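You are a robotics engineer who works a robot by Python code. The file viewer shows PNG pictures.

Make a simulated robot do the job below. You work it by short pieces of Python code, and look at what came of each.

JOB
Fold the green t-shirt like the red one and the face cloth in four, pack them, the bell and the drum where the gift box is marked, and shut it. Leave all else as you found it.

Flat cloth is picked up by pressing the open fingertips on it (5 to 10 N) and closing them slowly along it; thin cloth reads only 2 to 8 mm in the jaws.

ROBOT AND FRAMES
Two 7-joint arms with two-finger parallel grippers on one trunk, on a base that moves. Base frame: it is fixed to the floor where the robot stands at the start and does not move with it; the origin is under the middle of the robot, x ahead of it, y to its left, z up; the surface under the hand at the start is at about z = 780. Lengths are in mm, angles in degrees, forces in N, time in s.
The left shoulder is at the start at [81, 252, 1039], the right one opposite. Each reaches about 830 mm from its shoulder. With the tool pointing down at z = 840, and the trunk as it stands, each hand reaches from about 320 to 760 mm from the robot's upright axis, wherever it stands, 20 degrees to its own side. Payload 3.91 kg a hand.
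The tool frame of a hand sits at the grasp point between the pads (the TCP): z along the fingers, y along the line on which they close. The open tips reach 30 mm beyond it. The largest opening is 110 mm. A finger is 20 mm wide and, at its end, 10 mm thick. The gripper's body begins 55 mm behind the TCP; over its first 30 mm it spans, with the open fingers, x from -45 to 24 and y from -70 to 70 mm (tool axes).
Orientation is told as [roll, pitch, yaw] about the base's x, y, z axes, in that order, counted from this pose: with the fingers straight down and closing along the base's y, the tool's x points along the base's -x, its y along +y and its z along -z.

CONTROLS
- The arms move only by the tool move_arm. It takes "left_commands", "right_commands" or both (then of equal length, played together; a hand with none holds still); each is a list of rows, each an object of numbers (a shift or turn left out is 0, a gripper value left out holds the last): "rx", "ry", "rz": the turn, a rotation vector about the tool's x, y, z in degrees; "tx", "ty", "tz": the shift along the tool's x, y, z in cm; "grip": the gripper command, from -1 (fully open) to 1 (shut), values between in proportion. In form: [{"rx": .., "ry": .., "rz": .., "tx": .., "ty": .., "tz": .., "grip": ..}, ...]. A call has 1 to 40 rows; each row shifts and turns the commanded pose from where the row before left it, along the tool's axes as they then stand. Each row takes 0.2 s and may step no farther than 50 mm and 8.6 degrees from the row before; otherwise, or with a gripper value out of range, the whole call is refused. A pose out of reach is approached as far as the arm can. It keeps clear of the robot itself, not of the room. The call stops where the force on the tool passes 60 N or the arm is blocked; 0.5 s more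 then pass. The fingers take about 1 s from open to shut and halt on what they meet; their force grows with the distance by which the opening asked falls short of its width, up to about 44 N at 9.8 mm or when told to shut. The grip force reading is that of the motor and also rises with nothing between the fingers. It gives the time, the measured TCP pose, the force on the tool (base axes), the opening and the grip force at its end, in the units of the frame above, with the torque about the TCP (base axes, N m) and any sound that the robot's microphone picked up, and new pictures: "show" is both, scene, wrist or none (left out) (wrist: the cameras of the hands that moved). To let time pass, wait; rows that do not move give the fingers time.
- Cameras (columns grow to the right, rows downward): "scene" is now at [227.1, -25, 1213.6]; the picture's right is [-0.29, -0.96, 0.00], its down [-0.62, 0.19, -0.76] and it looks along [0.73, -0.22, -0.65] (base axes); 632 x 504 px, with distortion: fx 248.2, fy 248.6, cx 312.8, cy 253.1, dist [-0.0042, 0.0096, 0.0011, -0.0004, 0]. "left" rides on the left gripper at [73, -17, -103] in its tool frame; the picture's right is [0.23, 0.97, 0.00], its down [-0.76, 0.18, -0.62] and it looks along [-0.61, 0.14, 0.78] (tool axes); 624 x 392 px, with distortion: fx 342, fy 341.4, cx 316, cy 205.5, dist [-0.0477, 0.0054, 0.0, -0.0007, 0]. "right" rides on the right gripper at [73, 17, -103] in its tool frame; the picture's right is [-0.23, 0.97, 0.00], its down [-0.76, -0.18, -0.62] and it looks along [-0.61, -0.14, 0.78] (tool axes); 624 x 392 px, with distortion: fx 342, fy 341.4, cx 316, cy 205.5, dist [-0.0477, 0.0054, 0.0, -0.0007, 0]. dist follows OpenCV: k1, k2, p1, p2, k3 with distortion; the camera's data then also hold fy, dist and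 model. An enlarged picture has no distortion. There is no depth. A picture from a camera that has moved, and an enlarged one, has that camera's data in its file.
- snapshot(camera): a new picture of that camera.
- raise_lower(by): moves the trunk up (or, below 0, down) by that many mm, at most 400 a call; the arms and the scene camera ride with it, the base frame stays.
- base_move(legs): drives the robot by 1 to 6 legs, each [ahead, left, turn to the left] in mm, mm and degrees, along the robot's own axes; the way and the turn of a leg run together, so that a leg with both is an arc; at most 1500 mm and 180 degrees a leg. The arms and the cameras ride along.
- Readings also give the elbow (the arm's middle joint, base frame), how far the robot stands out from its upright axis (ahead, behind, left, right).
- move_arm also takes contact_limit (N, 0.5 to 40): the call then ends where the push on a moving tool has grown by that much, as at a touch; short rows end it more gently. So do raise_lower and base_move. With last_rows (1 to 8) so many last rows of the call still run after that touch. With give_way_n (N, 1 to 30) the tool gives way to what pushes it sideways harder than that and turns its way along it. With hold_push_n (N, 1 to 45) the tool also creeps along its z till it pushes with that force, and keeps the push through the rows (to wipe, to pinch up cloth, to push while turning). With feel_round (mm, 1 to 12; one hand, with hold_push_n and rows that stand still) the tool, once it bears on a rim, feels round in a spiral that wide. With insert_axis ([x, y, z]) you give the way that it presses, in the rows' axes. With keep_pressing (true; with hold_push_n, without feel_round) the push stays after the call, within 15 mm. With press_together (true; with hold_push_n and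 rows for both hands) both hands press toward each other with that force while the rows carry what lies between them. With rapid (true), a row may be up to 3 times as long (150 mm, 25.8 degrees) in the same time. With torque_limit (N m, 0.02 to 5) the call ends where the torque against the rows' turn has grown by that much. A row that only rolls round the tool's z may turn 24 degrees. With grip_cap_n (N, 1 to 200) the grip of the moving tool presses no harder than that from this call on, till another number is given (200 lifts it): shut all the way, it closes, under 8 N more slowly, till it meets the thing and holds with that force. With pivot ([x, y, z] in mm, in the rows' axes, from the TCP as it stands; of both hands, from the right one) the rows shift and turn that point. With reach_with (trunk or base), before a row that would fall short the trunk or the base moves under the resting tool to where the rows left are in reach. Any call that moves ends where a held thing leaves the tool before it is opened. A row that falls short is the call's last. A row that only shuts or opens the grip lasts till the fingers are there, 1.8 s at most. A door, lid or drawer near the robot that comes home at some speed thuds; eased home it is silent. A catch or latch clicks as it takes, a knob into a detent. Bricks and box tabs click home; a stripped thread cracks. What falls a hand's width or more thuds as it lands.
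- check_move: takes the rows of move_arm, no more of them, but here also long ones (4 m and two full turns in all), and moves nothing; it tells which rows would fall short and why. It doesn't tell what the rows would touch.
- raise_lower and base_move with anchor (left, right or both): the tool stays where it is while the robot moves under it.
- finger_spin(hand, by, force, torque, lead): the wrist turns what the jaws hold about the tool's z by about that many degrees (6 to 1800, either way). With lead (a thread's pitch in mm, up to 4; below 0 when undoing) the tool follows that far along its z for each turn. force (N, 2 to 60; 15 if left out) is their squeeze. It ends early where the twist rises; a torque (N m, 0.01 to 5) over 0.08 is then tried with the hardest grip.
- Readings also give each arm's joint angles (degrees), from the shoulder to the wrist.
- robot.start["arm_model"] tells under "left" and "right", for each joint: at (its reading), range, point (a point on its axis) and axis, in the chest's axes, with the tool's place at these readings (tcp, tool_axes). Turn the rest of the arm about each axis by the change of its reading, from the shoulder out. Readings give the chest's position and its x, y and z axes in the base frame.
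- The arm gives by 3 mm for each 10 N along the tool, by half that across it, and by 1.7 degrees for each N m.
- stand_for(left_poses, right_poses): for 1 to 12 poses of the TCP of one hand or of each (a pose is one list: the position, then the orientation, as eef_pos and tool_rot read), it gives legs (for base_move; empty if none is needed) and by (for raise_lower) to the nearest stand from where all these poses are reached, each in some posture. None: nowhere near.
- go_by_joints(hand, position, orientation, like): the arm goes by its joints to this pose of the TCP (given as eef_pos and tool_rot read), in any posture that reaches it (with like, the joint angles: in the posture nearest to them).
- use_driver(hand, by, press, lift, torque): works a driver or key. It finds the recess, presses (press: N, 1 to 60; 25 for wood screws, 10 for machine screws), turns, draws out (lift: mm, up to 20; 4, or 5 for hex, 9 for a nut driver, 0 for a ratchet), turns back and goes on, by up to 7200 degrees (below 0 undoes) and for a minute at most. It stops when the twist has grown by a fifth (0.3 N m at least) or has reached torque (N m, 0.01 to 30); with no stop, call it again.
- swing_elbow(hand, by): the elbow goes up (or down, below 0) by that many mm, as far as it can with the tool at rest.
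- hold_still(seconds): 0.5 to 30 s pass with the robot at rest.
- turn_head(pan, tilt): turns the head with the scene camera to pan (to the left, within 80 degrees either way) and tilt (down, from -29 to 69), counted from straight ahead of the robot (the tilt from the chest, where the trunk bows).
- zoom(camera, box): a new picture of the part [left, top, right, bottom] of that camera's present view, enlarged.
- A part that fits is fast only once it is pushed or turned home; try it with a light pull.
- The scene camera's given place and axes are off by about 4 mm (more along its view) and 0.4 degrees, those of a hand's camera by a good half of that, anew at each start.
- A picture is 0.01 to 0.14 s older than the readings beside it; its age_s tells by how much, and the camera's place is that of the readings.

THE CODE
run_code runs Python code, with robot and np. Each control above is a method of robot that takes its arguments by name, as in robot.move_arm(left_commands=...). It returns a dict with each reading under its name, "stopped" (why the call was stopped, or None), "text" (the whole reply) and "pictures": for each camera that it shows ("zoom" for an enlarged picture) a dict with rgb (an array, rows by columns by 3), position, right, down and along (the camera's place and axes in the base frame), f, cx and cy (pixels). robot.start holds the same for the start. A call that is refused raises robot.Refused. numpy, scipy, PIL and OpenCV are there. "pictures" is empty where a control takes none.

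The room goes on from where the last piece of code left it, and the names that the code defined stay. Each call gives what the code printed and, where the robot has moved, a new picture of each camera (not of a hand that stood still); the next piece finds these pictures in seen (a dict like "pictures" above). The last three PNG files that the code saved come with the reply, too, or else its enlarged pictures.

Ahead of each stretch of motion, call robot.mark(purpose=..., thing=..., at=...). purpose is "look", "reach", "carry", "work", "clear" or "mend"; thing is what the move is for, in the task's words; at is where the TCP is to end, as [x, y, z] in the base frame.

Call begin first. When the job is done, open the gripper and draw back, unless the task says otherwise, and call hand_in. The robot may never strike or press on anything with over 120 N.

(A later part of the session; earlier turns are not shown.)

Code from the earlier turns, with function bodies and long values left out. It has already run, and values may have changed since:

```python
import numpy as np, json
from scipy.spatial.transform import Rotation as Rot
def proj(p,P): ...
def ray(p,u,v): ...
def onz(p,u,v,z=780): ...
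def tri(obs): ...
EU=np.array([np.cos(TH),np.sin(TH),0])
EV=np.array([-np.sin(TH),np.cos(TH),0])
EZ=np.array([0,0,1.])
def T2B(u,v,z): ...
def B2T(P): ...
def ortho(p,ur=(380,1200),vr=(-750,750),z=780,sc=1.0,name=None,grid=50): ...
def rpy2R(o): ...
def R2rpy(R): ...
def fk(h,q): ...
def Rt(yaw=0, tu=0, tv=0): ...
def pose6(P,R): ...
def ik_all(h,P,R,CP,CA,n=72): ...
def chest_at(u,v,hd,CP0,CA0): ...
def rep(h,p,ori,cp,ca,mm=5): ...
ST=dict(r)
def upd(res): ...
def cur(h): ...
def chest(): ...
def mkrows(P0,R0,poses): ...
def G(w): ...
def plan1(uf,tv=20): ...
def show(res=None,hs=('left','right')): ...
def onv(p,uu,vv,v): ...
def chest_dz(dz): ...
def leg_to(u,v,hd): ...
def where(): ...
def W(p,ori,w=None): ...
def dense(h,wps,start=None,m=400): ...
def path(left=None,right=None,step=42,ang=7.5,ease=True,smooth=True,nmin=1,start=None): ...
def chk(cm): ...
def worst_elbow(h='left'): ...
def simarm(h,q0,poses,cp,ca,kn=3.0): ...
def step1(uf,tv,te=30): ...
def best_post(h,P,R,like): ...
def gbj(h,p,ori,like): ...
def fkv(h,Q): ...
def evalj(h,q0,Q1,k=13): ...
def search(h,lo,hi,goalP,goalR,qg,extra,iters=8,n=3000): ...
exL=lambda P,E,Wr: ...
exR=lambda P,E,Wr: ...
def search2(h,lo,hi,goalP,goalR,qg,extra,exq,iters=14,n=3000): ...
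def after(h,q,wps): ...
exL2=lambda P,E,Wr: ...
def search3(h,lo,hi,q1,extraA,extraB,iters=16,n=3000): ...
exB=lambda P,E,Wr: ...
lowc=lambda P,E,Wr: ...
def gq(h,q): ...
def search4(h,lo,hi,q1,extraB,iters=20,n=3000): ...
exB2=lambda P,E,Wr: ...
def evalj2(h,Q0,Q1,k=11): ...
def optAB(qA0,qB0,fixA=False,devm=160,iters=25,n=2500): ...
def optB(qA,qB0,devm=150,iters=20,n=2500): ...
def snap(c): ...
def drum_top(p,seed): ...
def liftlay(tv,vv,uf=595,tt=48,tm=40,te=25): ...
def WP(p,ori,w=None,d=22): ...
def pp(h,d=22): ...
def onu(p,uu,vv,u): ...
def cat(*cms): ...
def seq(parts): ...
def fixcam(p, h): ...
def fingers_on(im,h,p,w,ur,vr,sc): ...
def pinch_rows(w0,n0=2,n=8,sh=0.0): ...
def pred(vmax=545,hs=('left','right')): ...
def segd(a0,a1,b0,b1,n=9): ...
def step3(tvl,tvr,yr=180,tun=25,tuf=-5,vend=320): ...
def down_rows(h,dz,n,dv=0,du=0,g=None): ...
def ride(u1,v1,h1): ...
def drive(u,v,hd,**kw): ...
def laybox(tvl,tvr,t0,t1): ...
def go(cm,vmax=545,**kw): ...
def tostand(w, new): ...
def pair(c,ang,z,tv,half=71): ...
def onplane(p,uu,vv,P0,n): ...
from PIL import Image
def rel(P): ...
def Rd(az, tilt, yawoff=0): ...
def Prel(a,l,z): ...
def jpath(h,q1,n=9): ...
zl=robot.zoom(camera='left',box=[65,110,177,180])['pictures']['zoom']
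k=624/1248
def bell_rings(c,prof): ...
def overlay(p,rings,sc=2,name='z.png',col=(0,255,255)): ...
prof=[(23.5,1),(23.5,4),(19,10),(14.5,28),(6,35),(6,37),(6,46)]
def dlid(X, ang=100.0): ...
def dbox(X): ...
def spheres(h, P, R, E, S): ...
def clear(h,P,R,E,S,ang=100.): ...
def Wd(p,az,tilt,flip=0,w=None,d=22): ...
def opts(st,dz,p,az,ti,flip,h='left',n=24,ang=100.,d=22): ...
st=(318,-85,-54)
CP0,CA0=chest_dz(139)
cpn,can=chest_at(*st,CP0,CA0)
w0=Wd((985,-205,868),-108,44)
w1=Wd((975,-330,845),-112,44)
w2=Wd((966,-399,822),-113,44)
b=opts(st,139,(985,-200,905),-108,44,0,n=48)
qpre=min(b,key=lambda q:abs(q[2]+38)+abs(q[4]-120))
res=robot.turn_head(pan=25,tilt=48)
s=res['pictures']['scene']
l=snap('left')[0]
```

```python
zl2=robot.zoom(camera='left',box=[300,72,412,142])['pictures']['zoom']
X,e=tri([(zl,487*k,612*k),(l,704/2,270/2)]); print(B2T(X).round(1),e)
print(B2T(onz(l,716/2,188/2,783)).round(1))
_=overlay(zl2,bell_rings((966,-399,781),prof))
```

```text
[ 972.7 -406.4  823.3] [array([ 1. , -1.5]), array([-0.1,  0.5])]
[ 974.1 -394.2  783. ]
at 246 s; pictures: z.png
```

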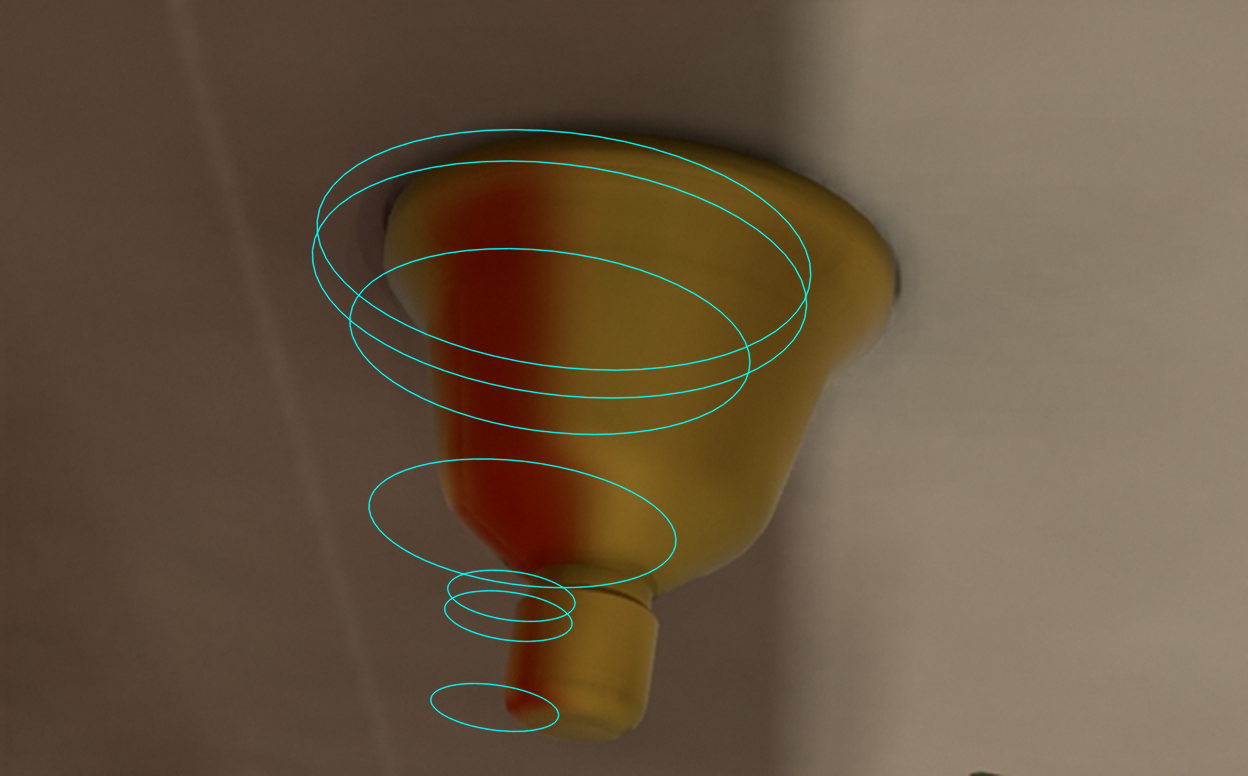

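```python
def predc(h='left',kn=0,every=2,ang=100.):
    cp,ca=chest(); S=cp+ca@[20,252 if h=='left' else -252,0]
    L=list(zip(simarm(h,ST[h+'_joint angles'],path.pos[h],cp,ca,kn),path.pos[h]))
    for (q,e,er),(P,R) in L[every-1::every]+L[-1:]:
        print('  ',B2T(P+22*R[:,2]).round(),q.round().astype(int).tolist(),e.round(),np.round(clear(h,P,R,T2B(*e),S,ang)),round(er))
def nowc(h='left',ang=100.):
    cp,ca=chest(); P,R=cur(h); print('clear lid/box/wall/table',np.round(clear(h,P,R,np.array(ST[h+'_elbow']),cp+ca@[20,252 if h=='left' else -252,0],ang)))
cm=path(left=[Wd((986,-300,880),-111,44,w=36),Wd((984,-378,846),-113,44,w=36)],step=32)
predc()
res=go(cm); nowc(); print(pp('left'))
zl3=robot.zoom(camera='left',box=[220,60,444,200])['pictures']['zoom']
_=overlay(zl3,bell_rings((973.5,-403,781),prof))
```

```text
[ 984. -240.  901.] [49, 73, -34, 84, 114, -59, -65] [ 846.  142. 1095.] [ 54. 147.  53. 136.] 0
   [ 986. -293.  883.] [58, 62, -37, 76, 106, -63, -64] [ 851.   89. 1061.] [ 41. 118.  47. 118.] 0
   [ 986. -345.  861.] [65, 52, -41, 66, 102, -65, -66] [ 850.   32. 1042.] [ 46. 102.  44.  97.] 0
   [ 984. -378.  846.] [69, 46, -42, 58, 99, -65, -69] [ 845.   -7. 1035.] [48. 93. 43. 82.] 0
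   [ 984. -378.  846.] [69, 46, -42, 58, 99, -65, -69] [ 845.   -7. 1035.] [48. 93. 43. 82.] 0
 pred left elb v -13 163 minz 1019 err 0 mg 45 end [66, 43, -32, 58, 91, -70, -68] [ 836.  -13. 1019.]
check: every row is in reach rows 8
t 248.0 stopped None
  >> left joints allow a turn about the tool's z of: [100.0, -240.0]
  >> stops so far: 1
left T [ 988.3 -363.7  858.8] z [-0.28 -0.64 -0.72] y [ 0.92 -0.39 -0.  ] w 35.9 gf 0.1 F [ 1.1 -0.  -0.3] elb [ 843.  -11. 1030.] q [69, 45, -41, 57, 98, -66, -69]
right T [ 462.8 -579.1  933.9] z [ 0.46 -0.38 -0.8 ] y [ 0.62  0.79 -0.02] w 55.2 gf 0.1 F [ 0.4 -0.1  0.4] elb [  91. -518.  962.] q [55, 36, -43, 125, 30, -90, 39]
clear lid/box/wall/table [47. 91. 44. 79.]
[ 982.19292845 -377.73146763  842.97474132]
at 248 s; pictures: scene, left, z.png
```

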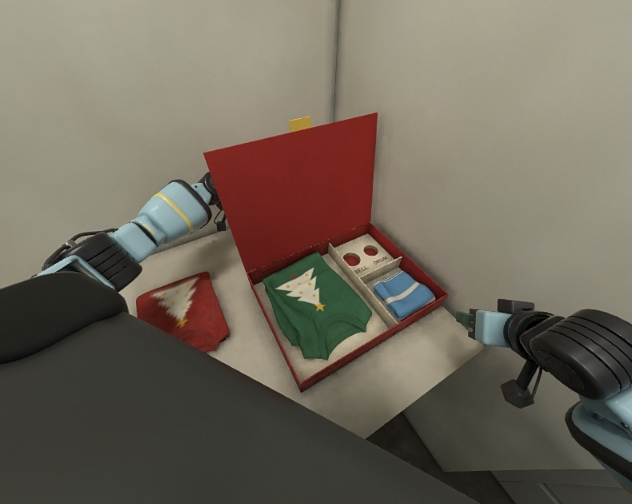

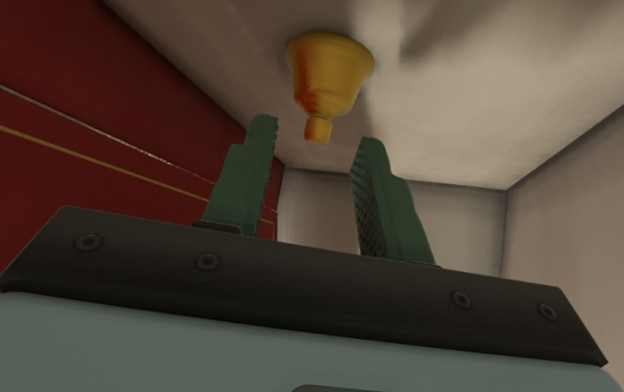

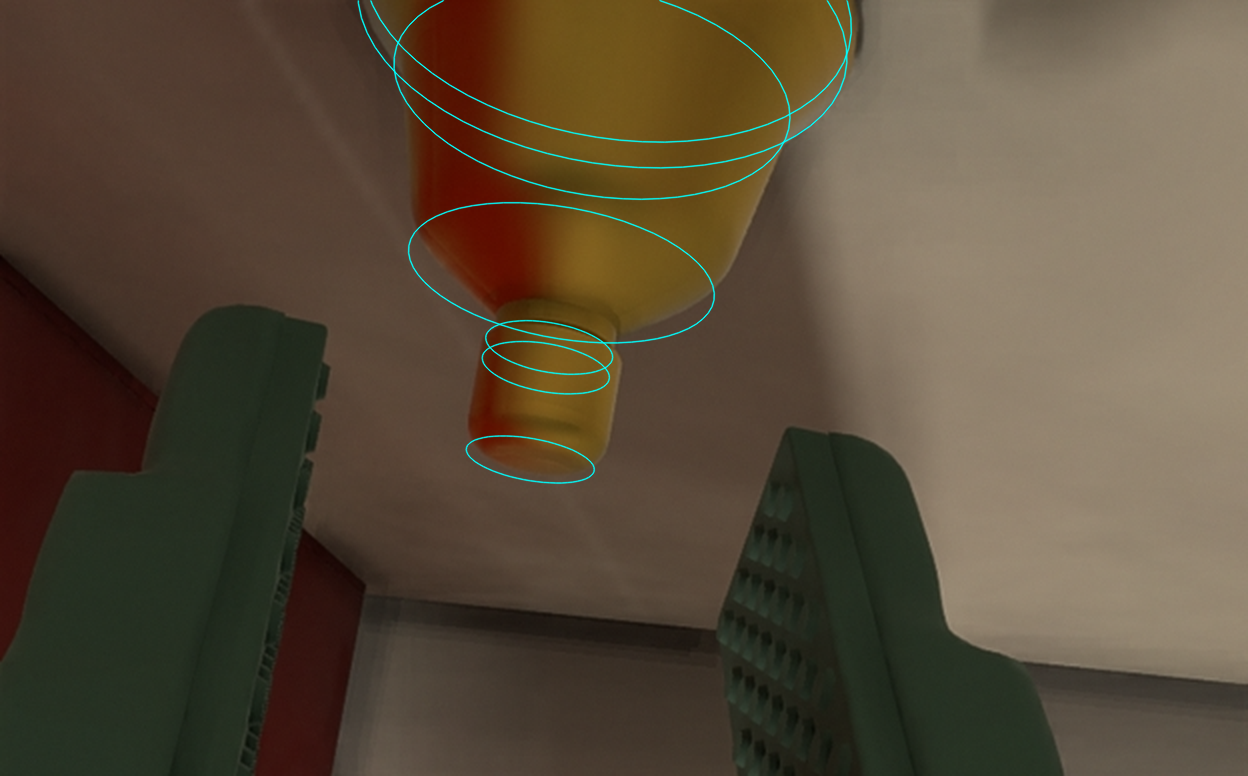

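```python
P,R=cur('left'); w=ST['left_width']/2
for d in (26,30):
    print(d,[((proj(zl3,P+R@[x,y,d])+.5)*2).round().tolist() for x,y in ((10,-w),(10,w),(-10,w))])
for px,y in (((327,326),-w),((790,428),w),((718,635),w)):
    dd=R.T@ray(zl3,px[0]/2-.5,px[1]/2-.5); o=R.T@(zl3['position']-P); print(px,(o+dd*(30-o[2])/dd[2]).round(1))
h2=lambda x,y:(x/2-.5,y/2-.5)
X,e=tri([(zl,*h2(487,610)),(zl2,*h2(577,712)),(zl3,*h2(538,452))]); print(B2T(X).round(1),e)
X,e=tri([(zl2,*h2(577,712)),(zl3,*h2(538,452))]); print(B2T(X).round(1),e)
zl4=robot.zoom(camera='left',box=[215,15,439,155])['pictures']['zoom']
prof=[(23.5,0.5),(23.5,3),(19,9),(15,26),(6,33),(6.5,35),(6.5,44)]
_=overlay(zl4,bell_rings((974,-404,781),prof))
```

```text
26 [[323.0, 359.0], [785.0, 458.0], [711.0, 667.0]]
30 [[328.0, 337.0], [779.0, 433.0], [707.0, 641.0]]
(327, 326) [ 10.8 -18.1  30. ]
(790, 428) [10.6 18.6 30. ]
(718, 635) [-9.2 18.7 30. ]
[ 972.8 -407.4  823.8] [array([-1.1,  2.1]), array([-0.4,  0.9]), array([ 0.7, -4.2])]
[ 973.  -406.5  824.4] [array([-0.1,  2.5]), array([ 0.1, -2.6])]
at 248 s; pictures: z.png
```

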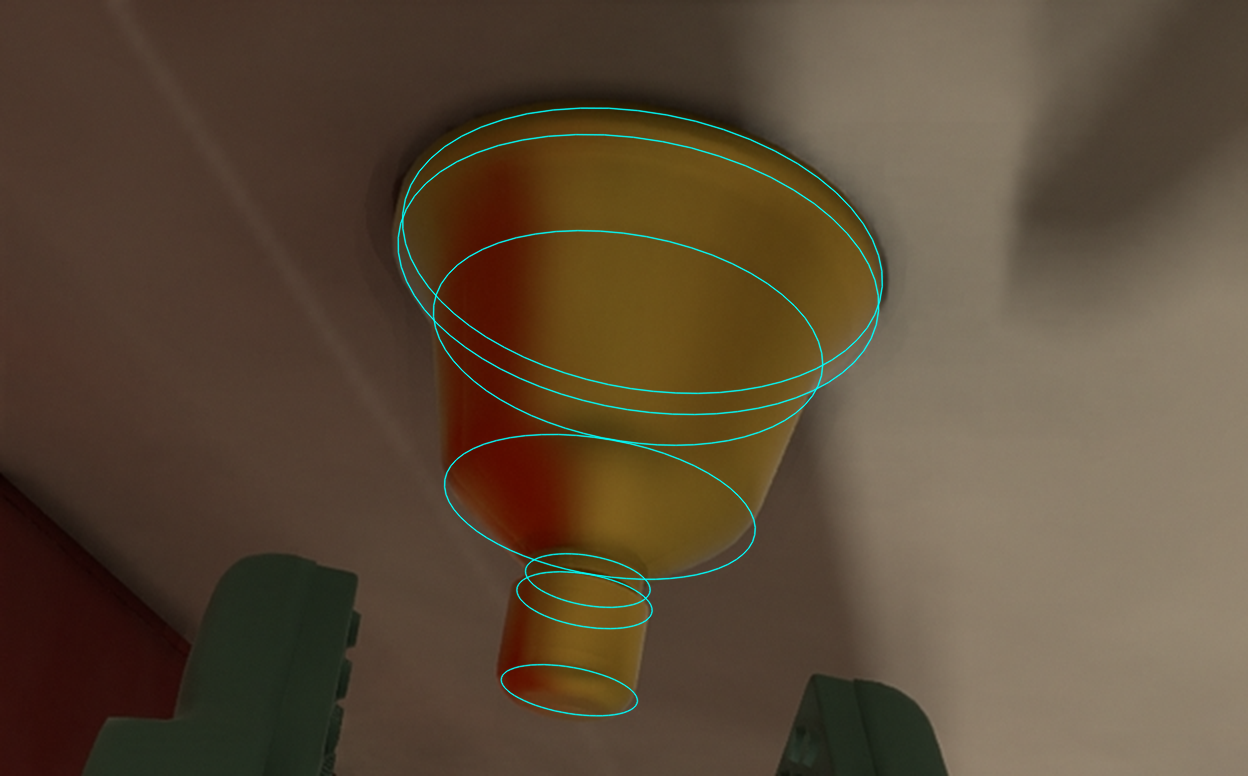

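```python
BELL=np.array([973.3,-405.5,780.])
wg=Wd((970.5,-412.1,822.0),-113,44,w=30,d=30)
robot.mark(purpose='reach',thing='bell',at=[float(x) for x in wg[0]])
cm=path(left=[wg],step=10); predc(every=9)
res=go(cm); nowc(); print(pp('left',30))
P,R=cur('left'); print('knob mid in tool',(R.T@(T2B(973.3,-405.5,819))-R.T@P).round(1),'corner',B2T(P+R@[10,0,30]).round(1))
zl4=robot.zoom(camera='left',box=[205,45,429,185])['pictures']['zoom']
_=overlay(zl4,bell_rings(BELL+[0,0,.5],prof))
```

```text
[ 973. -407.  828.] [70, 40, -42, 53, 96, -64, -69] [ 836.  -36. 1025.] [23. 75. 55. 64.] 0
 pred left elb v -41 -13 minz 1014 err 0 mg 47 end [68, 38, -34, 53, 90, -68, -69] [ 828.  -41. 1014.]
check: every row is in reach rows 5
t 249.5 stopped None
  >> left joints allow a turn about the tool's z of: [100.0, -240.0]
  >> stops so far: 1
left T [ 979.6 -393.   844.9] z [-0.26 -0.64 -0.72] y [ 0.92 -0.39  0.01] w 29.5 gf 0.2 F [0.  0.  0.6] elb [ 835.  -30. 1025.] q [70, 41, -42, 53, 96, -64, -69]
right T [ 462.8 -578.9  934.1] z [ 0.46 -0.38 -0.8 ] y [ 0.62  0.79 -0.02] w 55.2 gf 0.1 F [ 0.9  0.1 -0.2] elb [  91. -518.  962.] q [55, 36, -43, 125, 30, -90, 39]
clear lid/box/wall/table [25. 75. 55. 65.]
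[ 971.67962946 -412.29872229  823.35703139]
knob mid in tool [ 8.  -1.2 28.3] corner [ 974.5 -405.7  816.4]
at 249 s; pictures: scene, left, z.png
```

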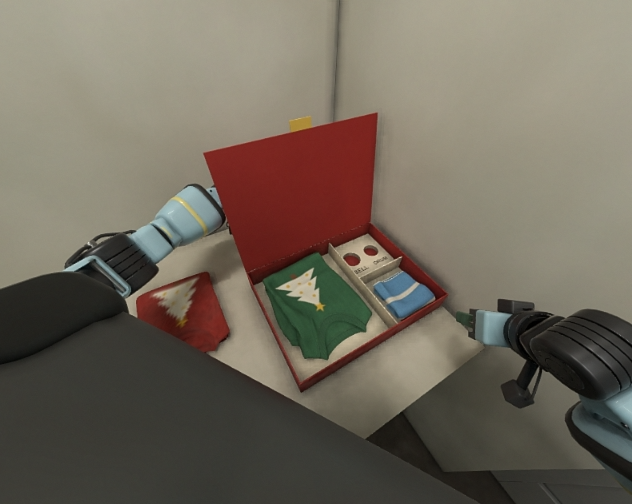

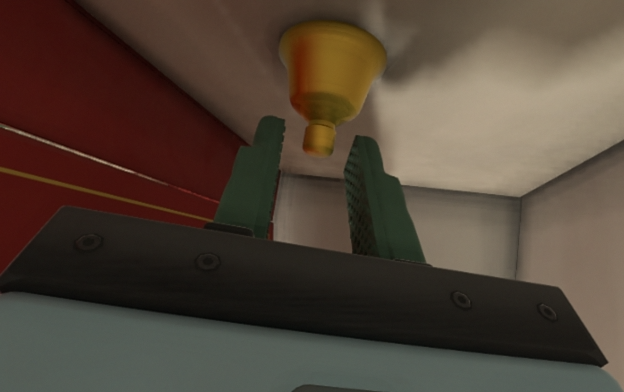

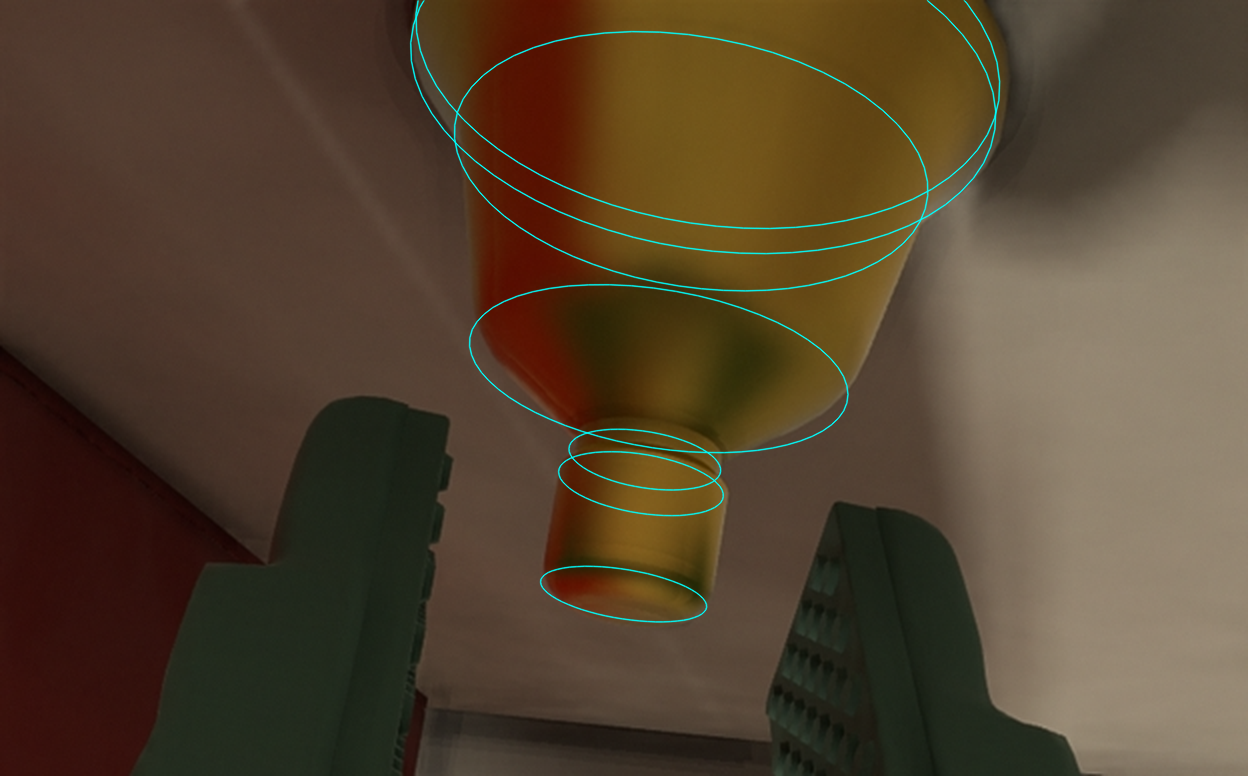

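```python
P,R=cur('left'); t=(R.T@T2B(0,0,-2.2)+[0,-0.9,0])/10
rows=[dict(tx=float(t[0]),ty=float(t[1]),tz=float(t[2])),dict(grip=1.0),dict(grip=1.0)]
res=robot.move_arm(left_commands=rows,grip_cap_n=18); show(res,('left',))
P,R=cur('left'); print('knob mid in tool',(R.T@(T2B(973.3,-405.5,819))-R.T@P).round(1),'corner',B2T(P+R@[10,0,30]).round(1))
zl5=robot.zoom(camera='left',box=[205,25,429,165])['pictures']['zoom']
_=overlay(zl5,bell_rings(BELL+[0,0,.5],prof))
```

```text
t 251.1 stopped None
  >> left_mean force: [-0.01, -0.12, -0.18]
  >> right_mean force: [-0.22, 0.05, 0.11]
  >> left joints allow a turn about the tool's z of: [100.0, -240.0]
  >> stops so far: 1
left T [ 977.9 -391.7  843.3] z [-0.27 -0.64 -0.72] y [ 0.92 -0.39  0.01] w 11.6 gf 14.9 F [-0.1 -0.4  0.4] elb [ 833.  -33. 1025.] q [70, 41, -42, 53, 96, -64, -69]
knob mid in tool [ 6.5  1.  27.6] corner [ 972.7 -404.4  814.8]
at 251 s; pictures: scene, left, z.png
```

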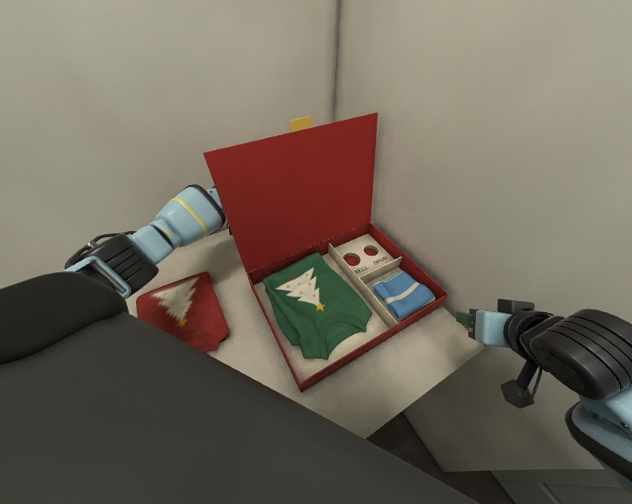

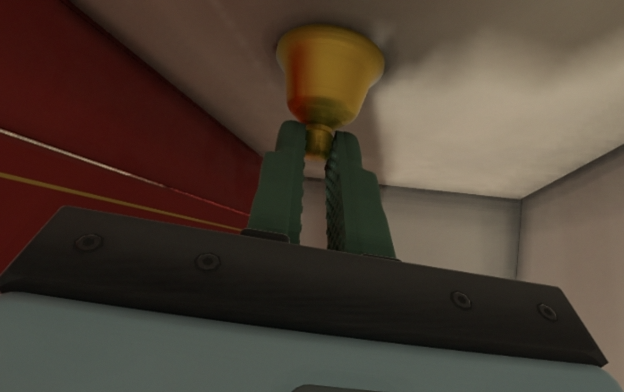

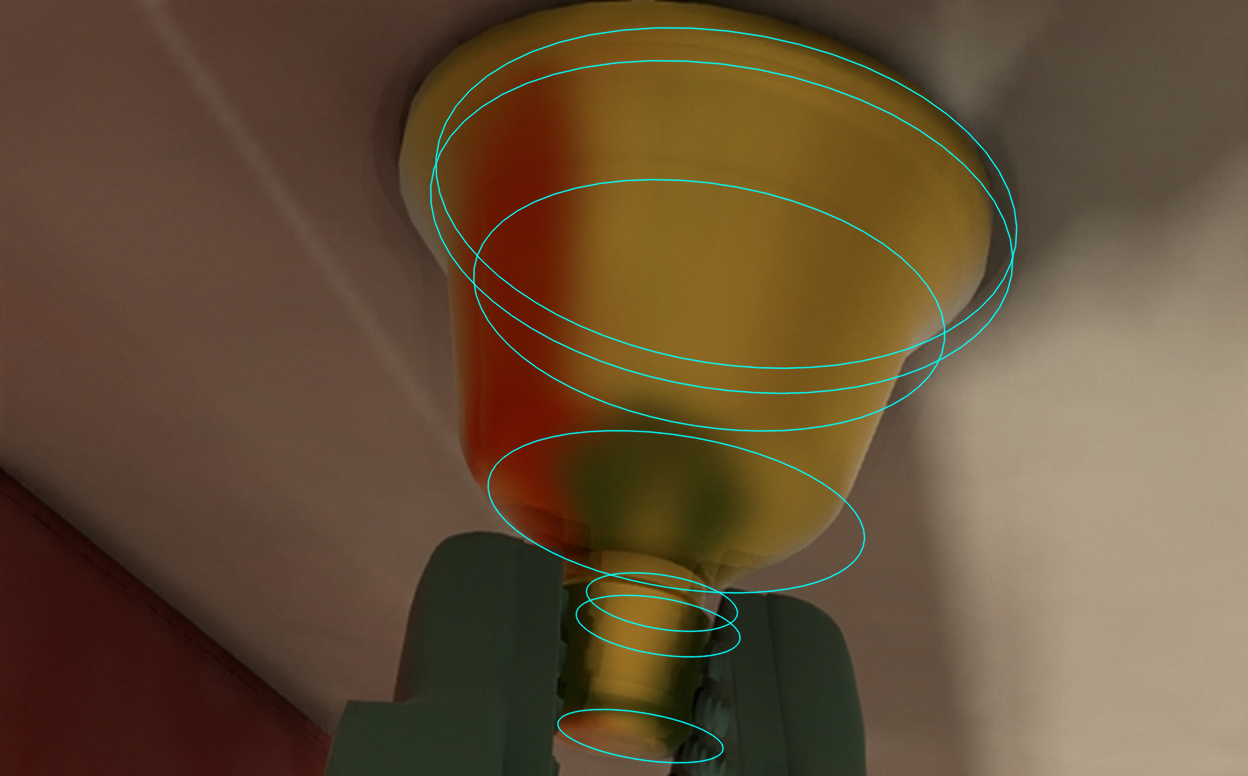

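```python
from scipy.optimize import least_squares
def fitcirc(p,pts,zz):
    X=np.array([B2T(onz(p,*h2(*q),zz))[:2] for q in pts])
    f=least_squares(lambda a:np.linalg.norm(X-a[:2],axis=1)-a[2],[*X.mean(0),24]); return f.x.round(1),f.fun.round(1)
pts=[(400,165),(412,105),(455,52),(530,16),(640,2),(760,22),(870,66),(955,135),(991,215)]
for zz in (780.5,781.5,782.5): print(zz,fitcirc(zl5,pts,zz))
c=fitcirc(zl5,pts,781.5)[0]
P,R=cur('left'); BT=R.T@(T2B(c[0],c[1],780.3)-P); UPT=R.T@EZ; print('base in tool',BT.round(1),UPT.round(3))
Rg=R.copy(); azg=np.degrees(np.arctan2(R[:,2]@EV,R[:,2]@EU)); print(azg)
def Wb(p,az,w=None):
    # pose that puts the base of the held thing at p, turned about the upright only
    Rn=Rot.from_rotvec(EZ*np.radians(az-azg)).as_matrix()@Rg
    return (T2B(*p)-Rn@BT,Rn,None if w is None else G(w))
wps=[Wb((978,-385,805),-113),Wb((982,-290,850),-111),Wb((965,-190,875),-105),Wb((880,-150,885),-96),Wb((790,-200,888),-84),Wb((768,-340,885),-72),Wb((785,-490,872),-64),Wb((795,-536,850),-62)]
cm=path(left=wps,step=40); predc(); print(len(cm['left_commands'])); chk(cm)
print(min(dlid(B2T(Pp+Rr@BT)+[0,0,10])[0]-24 for Pp,Rr in path.pos['left']))
```

```text
780.5 (array([ 970.9, -404.1,   23.7]), array([ 0.1, -0.3, -0.1,  0.2,  0.3, -0.1, -0.2, -0.1,  0.2]))
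781.5 (array([ 971.3, -402.5,   23.5]), array([ 0.1, -0.3, -0.1,  0.2,  0.3, -0.1, -0.2, -0.1,  0.2]))
782.5 (array([ 971.8, -400.9,   23.2]), array([ 0.1, -0.3, -0.1,  0.2,  0.3, -0.1, -0.2, -0.1,  0.2]))
base in tool [34.8 -2.2 54. ] [-0.696  0.005 -0.718]
-112.42522528361094
   [ 981. -375.  863.] [68, 47, -40, 62, 98, -66, -66] [ 847.    3. 1036.] [ 42. 100.  47.  98.] 0
   [ 984. -303.  894.] [59, 61, -35, 76, 104, -65, -62] [ 851.   81. 1058.] [ 38. 123.  48. 130.] 0
   [ 973. -227.  915.] [42, 77, -29, 90, 116, -55, -62] [ 842.  164. 1114.] [ 55. 157.  68. 151.] 0
   [ 942. -167.  927.] [31, 101, -39, 105, 146, -33, -77] [ 825.  201. 1234.] [102. 191. 109. 163.] 0
   [ 866. -158.  933.] [33, 112, -49, 126, 153, -11, -76] [ 805.  206. 1292.] [ 99. 191. 196. 168.] 0
   [ 798. -197.  935.] [6, 120, -28, 142, 161, 17, -69] [ 826.  140. 1327.] [ 76. 163. 257. 171.] 0
   [ 773. -259.  934.] [-18, 138, -4, 144, 164, 37, -48] [ 835.    7. 1355.] [ 63. 134. 248. 170.] 0
   [ 771. -343.  932.] [-28, 144, 8, 134, 164, 38, -36] [ 835.  -52. 1340.] [ 67. 106. 251. 168.] 22
   [ 777. -419.  928.] [-36, 145, 17, 122, 164, 33, -34] [ 843.  -74. 1308.] [ 64.  99. 248. 163.] 40
   [ 788. -494.  919.] [-46, 146, 28, 108, 164, 27, -33] [ 850.  -97. 1266.] [ 55.  90. 249. 154.] 56
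   [ 798. -538.  897.] [-56, 147, 36, 97, 164, 25, -36] [ 852. -113. 1224.] [ 43.  69. 250. 133.] 62
   [ 798. -538.  897.] [-56, 147, 36, 97, 164, 25, -36] [ 852. -113. 1224.] [ 43.  69. 250. 133.] 62
22
check: every row is in reach rows 22
48.52607312887065
at 251 s; pictures: scene
```

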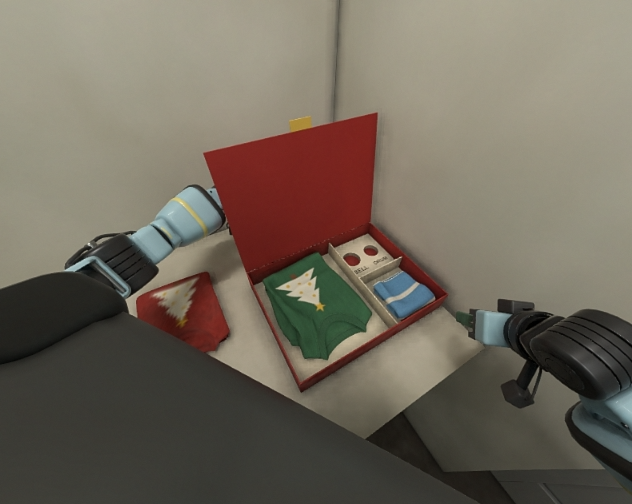

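```python
def tryp(wps,q0=None,start=None,every=2):
    cp,ca=chest(); S=cp+ca@[20,252,0]
    cm=path(left=wps,step=40,start=start)
    L=list(zip(simarm('left',ST['left_joint angles'] if q0 is None else q0,path.pos['left'],cp,ca,0),path.pos['left']))
    for (q,e,er),(P,R) in L[every-1::every]+L[-1:]:
        print('  ',B2T(P+R@BT).round(),q.round().astype(int).tolist(),e.round(),np.round(clear('left',P,R,T2B(*e),S)),round(er))
    print('bell-lid',round(min(dlid(B2T(Pp+Rr@BT)+[0,0,10])[0]-24 for Pp,Rr in path.pos['left'])),'bell-box',round(min(dbox(B2T(Pp+Rr@BT)+[a,b,0])[0] for Pp,Rr in path.pos['left'][:-2] for a,b in ((0,-24),(-24,0),(-17,-17),(0,0)))))
    return cm
print('A'); _=tryp([Wb((974,-385,797),-112),Wb((968,-280,812),-108),Wb((940,-195,830),-108),Wb((870,-180,850),-110),Wb((790,-205,866),-110),Wb((750,-290,868),-105),Wb((750,-410,868),-85),Wb((780,-505,865),-66),Wb((795,-536,850),-62)])
print('B'); _=tryp([Wb((974,-385,797),-112),Wb((968,-280,812),-104),Wb((940,-195,830),-98),Wb((870,-180,850),-98),Wb((790,-205,866),-100),Wb((755,-290,868),-95),Wb((755,-410,868),-80),Wb((780,-505,865),-66),Wb((795,-536,850),-62)])
```

```text
A
   [ 975. -361.  803.] [64, 49, -39, 65, 98, -63, -64] [ 844.   19. 1030.] [37. 86. 56. 85.] 0
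   [ 968. -281.  812.] [50, 63, -34, 81, 105, -57, -61] [ 842.  108. 1053.] [27. 90. 70. 94.] 0
   [ 944. -204.  827.] [31, 81, -28, 95, 121, -46, -67] [ 835.  181. 1123.] [ 68. 132.  95. 110.] 0
   [ 878. -179.  848.] [22, 99, -33, 112, 141, -30, -78] [ 832.  194. 1219.] [ 74. 149. 156. 131.] 0
   [ 802. -201.  865.] [11, 105, -25, 127, 131, -15, -63] [ 835.  177. 1254.] [ 36. 131. 232. 147.] 0
   [ 757. -259.  868.] [-19, 124, -1, 133, 133, 8, -48] [ 856.   64. 1308.] [ 44. 113. 227. 150.] 0
   [ 744. -339.  868.] [-29, 146, 10, 130, 151, 24, -41] [ 834.  -62. 1337.] [ 61.  94. 249. 151.] 0
   [ 753. -418.  868.] [-38, 146, 21, 120, 162, 25, -41] [ 842.  -84. 1303.] [ 68.  87. 245. 151.] 23
   [ 776. -493.  866.] [-47, 147, 28, 107, 162, 25, -34] [ 848. -102. 1266.] [ 59.  84. 249. 148.] 51
   [ 795. -536.  850.] [-55, 147, 35, 97, 163, 24, -33] [ 850. -114. 1228.] [ 43.  69. 251. 133.] 63
   [ 795. -536.  850.] [-55, 147, 35, 97, 163, 24, -33] [ 850. -114. 1228.] [ 43.  69. 251. 133.] 63
bell-lid 30 bell-box 21
B
   [ 975. -362.  803.] [64, 49, -39, 66, 98, -62, -62] [ 844.   21. 1030.] [37. 85. 59. 85.] 0
   [ 968. -282.  812.] [49, 65, -34, 84, 103, -53, -56] [ 842.  115. 1056.] [24. 85. 78. 94.] 0
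   [ 944. -205.  827.] [28, 85, -29, 100, 119, -35, -57] [ 834.  189. 1144.] [ 59. 125. 108. 109.] 0
   [ 881. -178.  847.] [24, 102, -39, 117, 138, -16, -67] [ 828.  196. 1237.] [ 76. 150. 173. 130.] 0
   [ 805. -200.  864.] [4, 113, -24, 132, 133, 0, -55] [ 837.  154. 1289.] [ 48. 138. 246. 147.] 0
   [ 762. -256.  868.] [-19, 130, -4, 137, 145, 20, -51] [ 851.   41. 1326.] [ 54. 117. 233. 150.] 0
   [ 750. -337.  868.] [-30, 147, 11, 132, 162, 30, -44] [ 832.  -68. 1338.] [ 63.  94. 251. 151.] 0
   [ 756. -416.  868.] [-37, 147, 19, 121, 162, 28, -38] [ 840.  -87. 1307.] [ 70.  87. 248. 151.] 26
   [ 776. -493.  866.] [-46, 147, 28, 107, 163, 25, -33] [ 847. -104. 1268.] [ 59.  84. 250. 148.] 51
   [ 795. -536.  850.] [-55, 147, 35, 97, 163, 24, -34] [ 850. -114. 1227.] [ 43.  69. 251. 133.] 63
   [ 795. -536.  850.] [-55, 147, 35, 97, 163, 24, -34] [ 850. -114. 1227.] [ 43.  69. 251. 133.] 63
bell-lid 29 bell-box 21
at 251 s; pictures: none, as the robot has not moved
```

```python
cp,ca=chest()
wm=Wb((978,-250,830),-110)
sol=[(q,B2T(e)) for q,e,mg in ik_all('left',wm[0],wm[1],cp,ca,n=72) if mg>10 and q[1]<90 and q[5]<0 and q[2]<60]
for zt in (940,965,990):
    q0,e=min(sol,key=lambda x:abs(x[1][2]-zt)+1000*(x[1][1]<0)); print('start',q0.round(),e.round(),np.round(clear('left',wm[0],wm[1],T2B(*e),cp+ca@[20,252,0])))
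    _=tryp([Wb((945,-190,845),-108),Wb((870,-175,860),-106),Wb((790,-205,868),-102),Wb((755,-290,870),-92),Wb((758,-410,870),-76),Wb((782,-505,866),-65),Wb((795,-536,850),-62)],q0,{'left':wm[:2]})
```

```text
start [ 43.  32.  20.  82.  66. -99. -67.] [772.  28. 937.] [ 46. 123.  56.  99.]
   [ 956. -203.  840.] [34, 33, 27, 92, 69, -102, -63] [751.  65. 923.] [ 71. 147.  80.  86.] 0
   [ 896. -173.  856.] [23, 28, 35, 110, 71, -105, -55] [707.  96. 901.] [ 81. 163. 145.  63.] 0
   [ 822. -191.  866.] [18, 21, 33, 127, 67, -105, -44] [660.  95. 879.] [ 48. 144. 225.  41.] 0
   [ 770. -232.  869.] [17, 15, 24, 137, 56, -103, -33] [627.  74. 865.] [ 51. 126. 285.  27.] 0
   [ 753. -309.  870.] [24, 9, 8, 135, 36, -99, -23] [618.  16. 858.] [ 61. 109. 314.  21.] 0
   [ 754. -385.  870.] [32, 2, -2, 127, 18, -95, -14] [610. -46. 864.] [ 72.  89. 320.  26.] 0
   [ 769. -459.  869.] [41, -4, -8, 113, 5, -89, -7] [ 608. -105.  881.] [ 64.  60. 311.  44.] 0
   [ 789. -522.  859.] [49, -8, -9, 98, -4, -81, 0] [ 610. -151.  905.] [ 50.  46. 299.  68.] 0
   [ 795. -536.  850.] [50, -8, -9, 93, -5, -78, 2] [ 611. -158.  910.] [ 43.  43. 294.  73.] 0
bell-lid 33 bell-box 22
start [ 39.  44.   7.  82.  81. -86. -63.] [797.  78. 969.] [ 46. 123.  56. 113.]
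   [ 956. -203.  840.] [26, 47, 16, 92, 84, -86, -60] [777. 127. 965.] [ 71. 147.  80. 123.] 0
   [ 896. -173.  856.] [12, 44, 27, 110, 84, -86, -51] [735. 172. 953.] [ 81. 163. 145. 115.] 0
   [ 822. -191.  866.] [6, 39, 27, 127, 77, -84, -37] [702. 182. 936.] [ 48. 144. 225.  98.] 0
   [ 770. -232.  869.] [9, 35, 16, 137, 63, -82, -22] [691. 161. 917.] [ 51. 126. 285.  80.] 0
   [ 753. -309.  870.] [23, 29, -1, 135, 44, -85, -6] [699.  83. 893.] [ 61. 109. 314.  56.] 0
   [ 754. -385.  870.] [35, 19, -13, 127, 26, -88, 3] [690.   1. 883.] [ 72.  89. 320.  46.] 0
   [ 769. -459.  869.] [44, 11, -19, 113, 14, -86, 9] [682. -71. 893.] [ 64.  78. 311.  55.] 0
   [ 789. -522.  859.] [52, 5, -22, 98, 5, -81, 14] [ 674. -125.  913.] [ 50.  64. 299.  75.] 0
   [ 795. -536.  850.] [53, 4, -22, 93, 4, -78, 15] [ 673. -134.  917.] [ 43.  60. 294.  79.] 0
bell-lid 33 bell-box 22
start [ 38.  51.  -1.  82.  88. -79. -62.] [809.  98. 991.] [ 46. 123.  56. 113.]
   [ 956. -203.  840.] [23, 55, 10, 92, 92, -77, -59] [791. 152. 997.] [ 71. 147.  80. 123.] 0
   [ 896. -173.  856.] [5, 53, 24, 110, 90, -76, -50] [753. 202. 993.] [ 81. 163. 145. 139.] 0
   [ 822. -191.  866.] [0, 49, 25, 127, 82, -72, -35] [727. 215. 980.] [ 48. 144. 225. 143.] 0
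   [ 770. -232.  869.] [5, 47, 13, 137, 66, -71, -16] [728. 194. 962.] [ 51. 126. 285. 124.] 0
   [ 753. -309.  870.] [24, 39, -7, 135, 46, -78, 2] [739. 108. 925.] [ 61. 109. 314.  87.] 0
   [ 754. -385.  870.] [37, 27, -19, 127, 29, -84, 11] [728.  18. 903.] [ 72.  89. 320.  66.] 0
   [ 769. -459.  869.] [47, 18, -25, 113, 18, -84, 17] [715. -59. 907.] [ 64.  88. 311.  69.] 0
   [ 789. -522.  859.] [55, 10, -28, 98, 10, -80, 21] [ 703. -116.  923.] [ 50.  72. 299.  85.] 0
   [ 795. -536.  850.] [56, 9, -28, 93, 8, -78, 22] [ 700. -126.  926.] [ 43.  69. 294.  89.] 0
bell-lid 33 bell-box 22
at 251 s; pictures: none, as the robot has not moved
```

```python
robot.mark(purpose='carry',thing='bell',at=[float(x) for x in Wb((795,-536,784),-62)[0]])
cm=tryp([Wb((973,-398,795),-112.4),Wb((978,-350,812),-112),Wb((978,-250,830),-110)],every=3)
res=go(cm); nowc()
zl6=robot.zoom(camera='left',box=[205,15,429,155])['pictures']['zoom']
P,R=cur('left'); _=overlay(zl6,bell_rings(B2T(P+R@BT),prof))
```

```text
[ 979. -333.  816.] [62, 54, -38, 70, 101, -65, -64] [ 848.   45. 1039.] [39. 98. 51. 99.] 0
   [ 978. -250.  830.] [48, 68, -32, 82, 110, -60, -65] [ 843.  128. 1071.] [ 46. 123.  56. 113.] 0
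   [ 978. -250.  830.] [48, 68, -32, 82, 110, -60, -65] [ 843.  128. 1071.] [ 46. 123.  56. 113.] 0
bell-lid 87 bell-box 83
 pred left elb v -25 125 minz 1025 err 0 mg 48 end [43, 64, -22, 82, 104, -65, -64] [ 835.  125. 1049.]
check: every row is in reach rows 6
t 252.9 stopped stopped in row 6 (left hand): the held thing left the tool; the commanded pose is now the measured one
  >> left joints allow a turn about the tool's z of: [110.0, -240.0]
  >> stops so far: 1
  >> stopped in row 6 (left hand): the held thing left the tool; the commanded pose is now the measured one
left T [ 983.2 -246.2  891.2] z [-0.24 -0.65 -0.72] y [ 0.93 -0.35  0.01] w 0.1 gf 34.1 F [-0.4 -0.3 -0.4] elb [ 845.  124. 1071.] q [50, 67, -33, 81, 110, -60, -65]
right T [ 462.9 -579.4  933.8] z [ 0.46 -0.38 -0.8 ] y [ 0.62  0.79 -0.02] w 55.2 gf 0.1 F [0.  0.6 0.1] elb [  91. -518.  962.] q [55, 36, -43, 125, 30, -90, 39]
clear lid/box/wall/table [ 42. 118.  56. 111.]
at 253 s; pictures: scene, left, z.png
```

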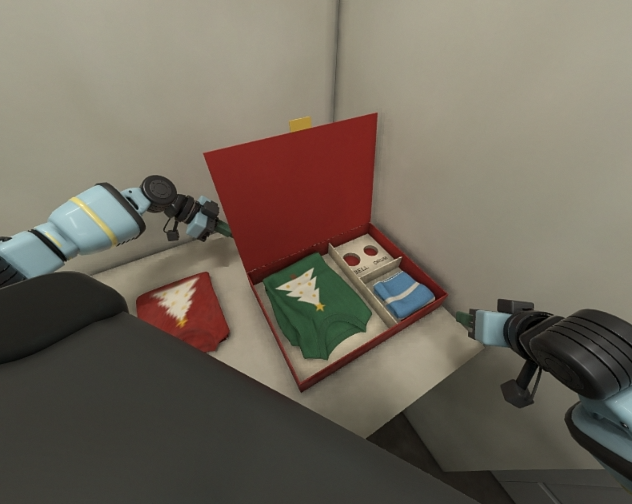

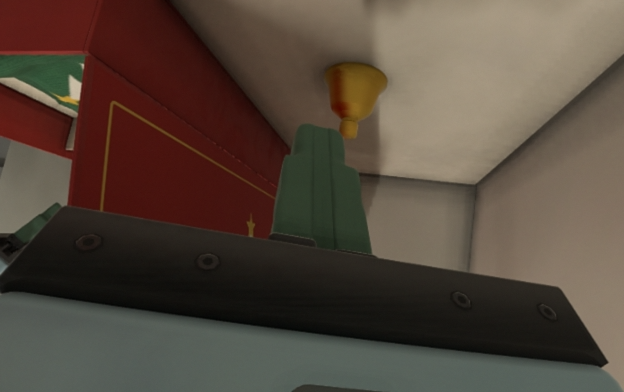

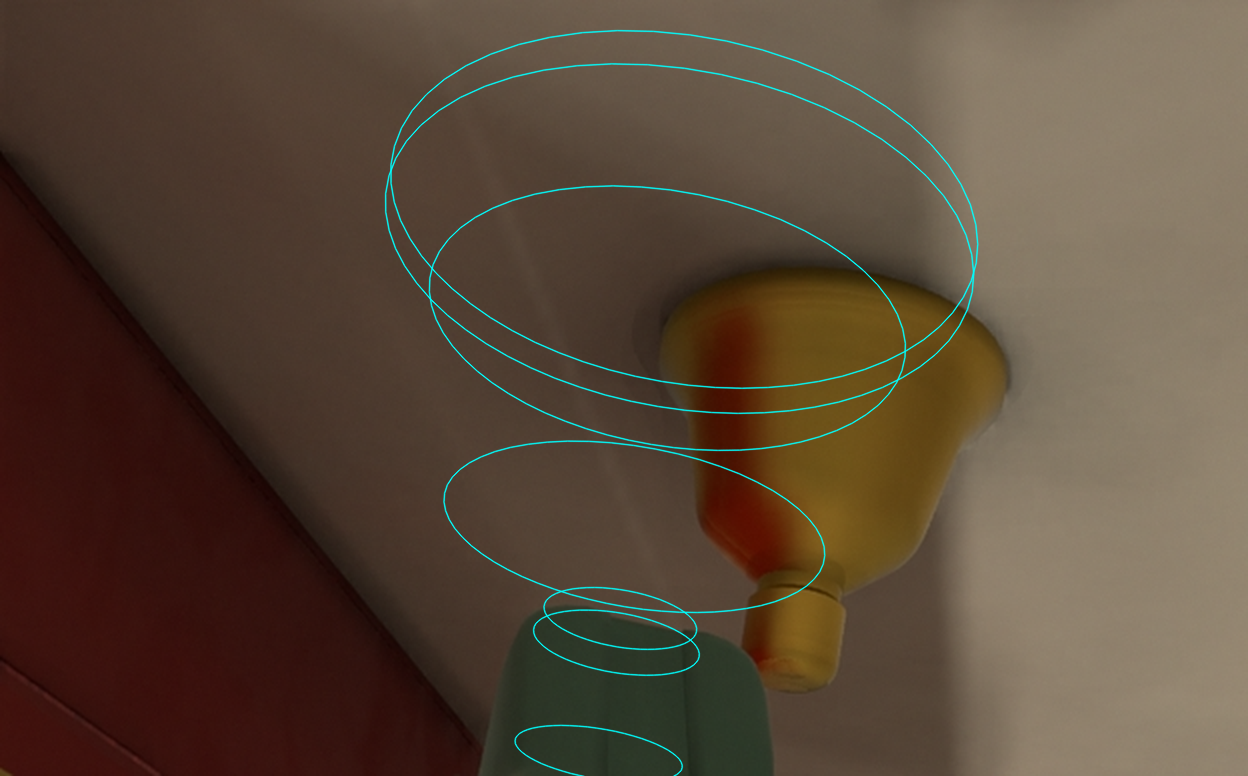

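```python
pts=[(661,345),(675,308),(720,281),(790,268),(860,271),(930,291),(985,330),(1006,378)]
for zz in (780.5,781.5,782.5): print(zz,fitcirc(zl6,pts,zz))
print(res['text'])
```

```text
780.5 (array([ 974., -362.,   24.]), array([-0.1,  0.1, -0. , -0.1,  0.1,  0.1, -0.2,  0.1]))
781.5 (array([ 974.3, -360.2,   23.8]), array([-0.1,  0.1, -0. , -0.1,  0.1,  0.1, -0.2,  0.1]))
782.5 (array([ 974.6, -358.4,   23.6]), array([-0.1,  0.1, -0. , -0.1,  0.1,  0.1, -0.2,  0.1]))
t: 252.9
left_eef_pos: [885.1, -493.8, 891.2]
left_tool_rot: [0.6, -44.0, -126.3]
left_contact_force: [-0.5, -0.2, -0.4]
left_torque: [0.03, 0.02, 0.03]
left_width: 0.1
left_grip_force: 34.1
left_joint angles: [50.1, 66.8, -33.2, 80.7, 109.5, -60.5, -65.4]
left_elbow: [847.6, -100.6, 1070.9]
right_eef_pos: [296.0, -680.0, 933.8]
right_tool_rot: [-1.2, -36.4, -52.6]
right_contact_force: [0.2, 0.6, 0.1]
right_torque: [-0.02, 0.0, -0.02]
right_width: 55.2
right_grip_force: 0.1
right_joint angles: [55.3, 36.1, -42.8, 125.1, 29.7, -89.9, 39.2]
right_elbow: [-47.3, -523.5, 961.5]
left joints allow a turn about the tool's z of: [110.0, -240.0]
trunk travel left (down, up): [-444.0, 70.0]
robot x, y, heading: [282.4, -161.3, -69.6]
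stands out: [556.0, 280.0, 645.0, 510.0]
chest position: [292.1, -193.6, 1192.8]
chest axes: [[0.3266, -0.8709, -0.3672], [0.9364, 0.3511, 0.0001], [0.1288, -0.3438, 0.9302]]
head pan, tilt: [25.1, 48.0]
stops so far: 1
stopped in row 6 (left hand): the held thing left the tool; the commanded pose is now the measured one
at 253 s; pictures: none, as the robot has not moved
```

```python
BELL=np.array([974.2,-361.0,780.5])
cp,ca=chest(); S=cp+ca@[20,252,0]
for ti in (24,28,32):
    for az in (-115,-125,-135):
        P,R,_=Wd((972,-365,802),az,ti,0,d=30); best=[]
        for q,e,mg in ik_all('left',P,R,cp,ca,n=48):
            if mg>12 and q[1]<90 and q[5]<0 and q[2]<0:
                c=clear('left',P,R,e,S); best.append((round(min(c)),np.round(c).tolist(),q.round().astype(int).tolist(),B2T(e).round().tolist()))
        best.sort(key=lambda x:-x[0]); print(ti,az,best[0] if best else None, [(b[0],b[3][2]) for b in sorted(best,key=lambda x:x[3][2])][::2])
```

```text
24 -115 (15, [15.0, 68.0, 75.0, 90.0], [80, 47, -65, 61, 91, -66, -56], [857.0, -23.0, 1065.0]) [(-17, 968.0), (-5, 983.0), (5, 1005.0), (11, 1033.0), (15, 1065.0), (15, 1099.0), (12, 1132.0), (5, 1162.0)]
24 -125 (13, [13.0, 72.0, 62.0, 90.0], [82, 44, -68, 54, 96, -69, -70], [856.0, -42.0, 1070.0]) [(-13, 984.0), (-4, 997.0), (4, 1017.0), (10, 1042.0), (13, 1070.0), (13, 1100.0), (11, 1128.0), (6, 1155.0)]
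24 -135 (10, [10.0, 78.0, 50.0, 90.0], [85, 41, -70, 46, 99, -74, -83], [852.0, -64.0, 1075.0]) [(-18, 1003.0), (-7, 1014.0), (1, 1031.0), (7, 1052.0), (10, 1075.0), (9, 1099.0), (5, 1123.0), (-2, 1145.0)]
28 -115 (26, [26.0, 69.0, 69.0, 84.0], [79, 48, -65, 61, 96, -63, -59], [858.0, -15.0, 1065.0]) [(-5, 966.0), (7, 982.0), (16, 1005.0), (22, 1033.0), (26, 1065.0), (25, 1098.0), (22, 1131.0), (15, 1160.0)]
28 -125 (23, [23.0, 74.0, 54.0, 84.0], [82, 45, -69, 53, 101, -68, -74], [856.0, -37.0, 1070.0]) [(-2, 985.0), (7, 999.0), (14, 1018.0), (20, 1043.0), (23, 1070.0), (23, 1099.0), (20, 1126.0), (15, 1151.0)]
28 -135 (16, [16.0, 81.0, 40.0, 84.0], [82, 40, -63, 43, 98, -76, -87], [848.0, -65.0, 1064.0]) [(-9, 1007.0), (1, 1019.0), (9, 1034.0), (14, 1054.0), (16, 1075.0), (16, 1098.0), (12, 1119.0), (5, 1139.0)]
32 -115 (36, [36.0, 70.0, 64.0, 74.0], [78, 49, -66, 60, 102, -60, -63], [858.0, -9.0, 1064.0]) [(7, 965.0), (18, 981.0), (27, 1004.0), (33, 1032.0), (36, 1064.0), (36, 1097.0), (32, 1129.0)]
32 -125 (32, [32.0, 77.0, 46.0, 74.0], [82, 46, -70, 51, 107, -66, -78], [857.0, -34.0, 1070.0]) [(8, 986.0), (17, 1000.0), (24, 1019.0), (29, 1043.0), (32, 1070.0), (32, 1097.0), (29, 1123.0)]
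32 -135 (22, [22.0, 84.0, 31.0, 74.0], [86, 41, -73, 40, 111, -73, -92], [851.0, -67.0, 1075.0]) [(-5, 1010.0), (5, 1018.0), (12, 1030.0), (18, 1047.0), (21, 1065.0), (22, 1085.0), (19, 1105.0), (14, 1123.0)]
at 253 s; pictures: none, as the robot has not moved
```

```python
az=-115; dv=np.array([np.cos(np.radians(az)),np.sin(np.radians(az)),0])
tg=np.array([BELL[0],BELL[1],802.5])+7.7*dv
wg=Wd(tg,az,30,w=56,d=30)
robot.mark(purpose='mend',thing='bell',at=[float(x) for x in wg[0]])
cm=path(left=[Wd(tg-45*dv+[-6,0,48],az+2,35,w=56,d=30),Wd(tg-4*dv+[0,0,9],az,30,w=56,d=30)],step=22); predc()
res=go(cm); nowc(); print(pp('left',30))
zl7=robot.zoom(camera='left',box=[205,45,429,185])['pictures']['zoom']
_=overlay(zl7,bell_rings(BELL,prof))
```

```text
[ 983. -285.  872.] [57, 62, -37, 77, 103, -64, -62] [ 850.   90. 1060.] [ 39. 112.  52. 116.] 0
   [ 986. -318.  859.] [65, 55, -42, 71, 95, -68, -60] [ 853.   45. 1051.] [ 42. 105.  51. 116.] 0
   [ 982. -346.  839.] [69, 49, -45, 65, 90, -70, -60] [ 851.    9. 1045.] [ 40.  92.  57. 104.] 0
   [ 974. -361.  818.] [71, 46, -47, 62, 87, -69, -60] [ 846.  -12. 1038.] [29. 76. 66. 89.] 0
   [ 974. -361.  818.] [71, 46, -47, 62, 87, -69, -60] [ 846.  -12. 1038.] [29. 76. 66. 89.] 0
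 pred left elb v -16 110 minz 1023 err 0 mg 42 end [67, 43, -38, 62, 81, -73, -61] [ 838.  -16. 1023.]
check: every row is in reach rows 8
t 255.0 stopped None
  >> left joints allow a turn about the tool's z of: [110.0, -230.0]
  >> stops so far: 1
left T [ 980.8 -350.   839. ] z [-0.21 -0.46 -0.86] y [ 0.91 -0.42  0.  ] w 55.9 gf 0.1 F [-0.6 -0.4  0.5] elb [ 844.  -13. 1037.] q [70, 45, -46, 61, 86, -70, -60]
right T [ 463.  -578.9  934.1] z [ 0.46 -0.38 -0.8 ] y [ 0.62  0.79 -0.02] w 55.2 gf 0.0 F [0.2 0.1 0.3] elb [  91. -518.  962.] q [55, 36, -43, 125, 30, -90, 39]
clear lid/box/wall/table [30. 78. 64. 90.]
[ 974.51008848 -363.72272483  813.09813348]
at 255 s; pictures: scene, left, z.png
```

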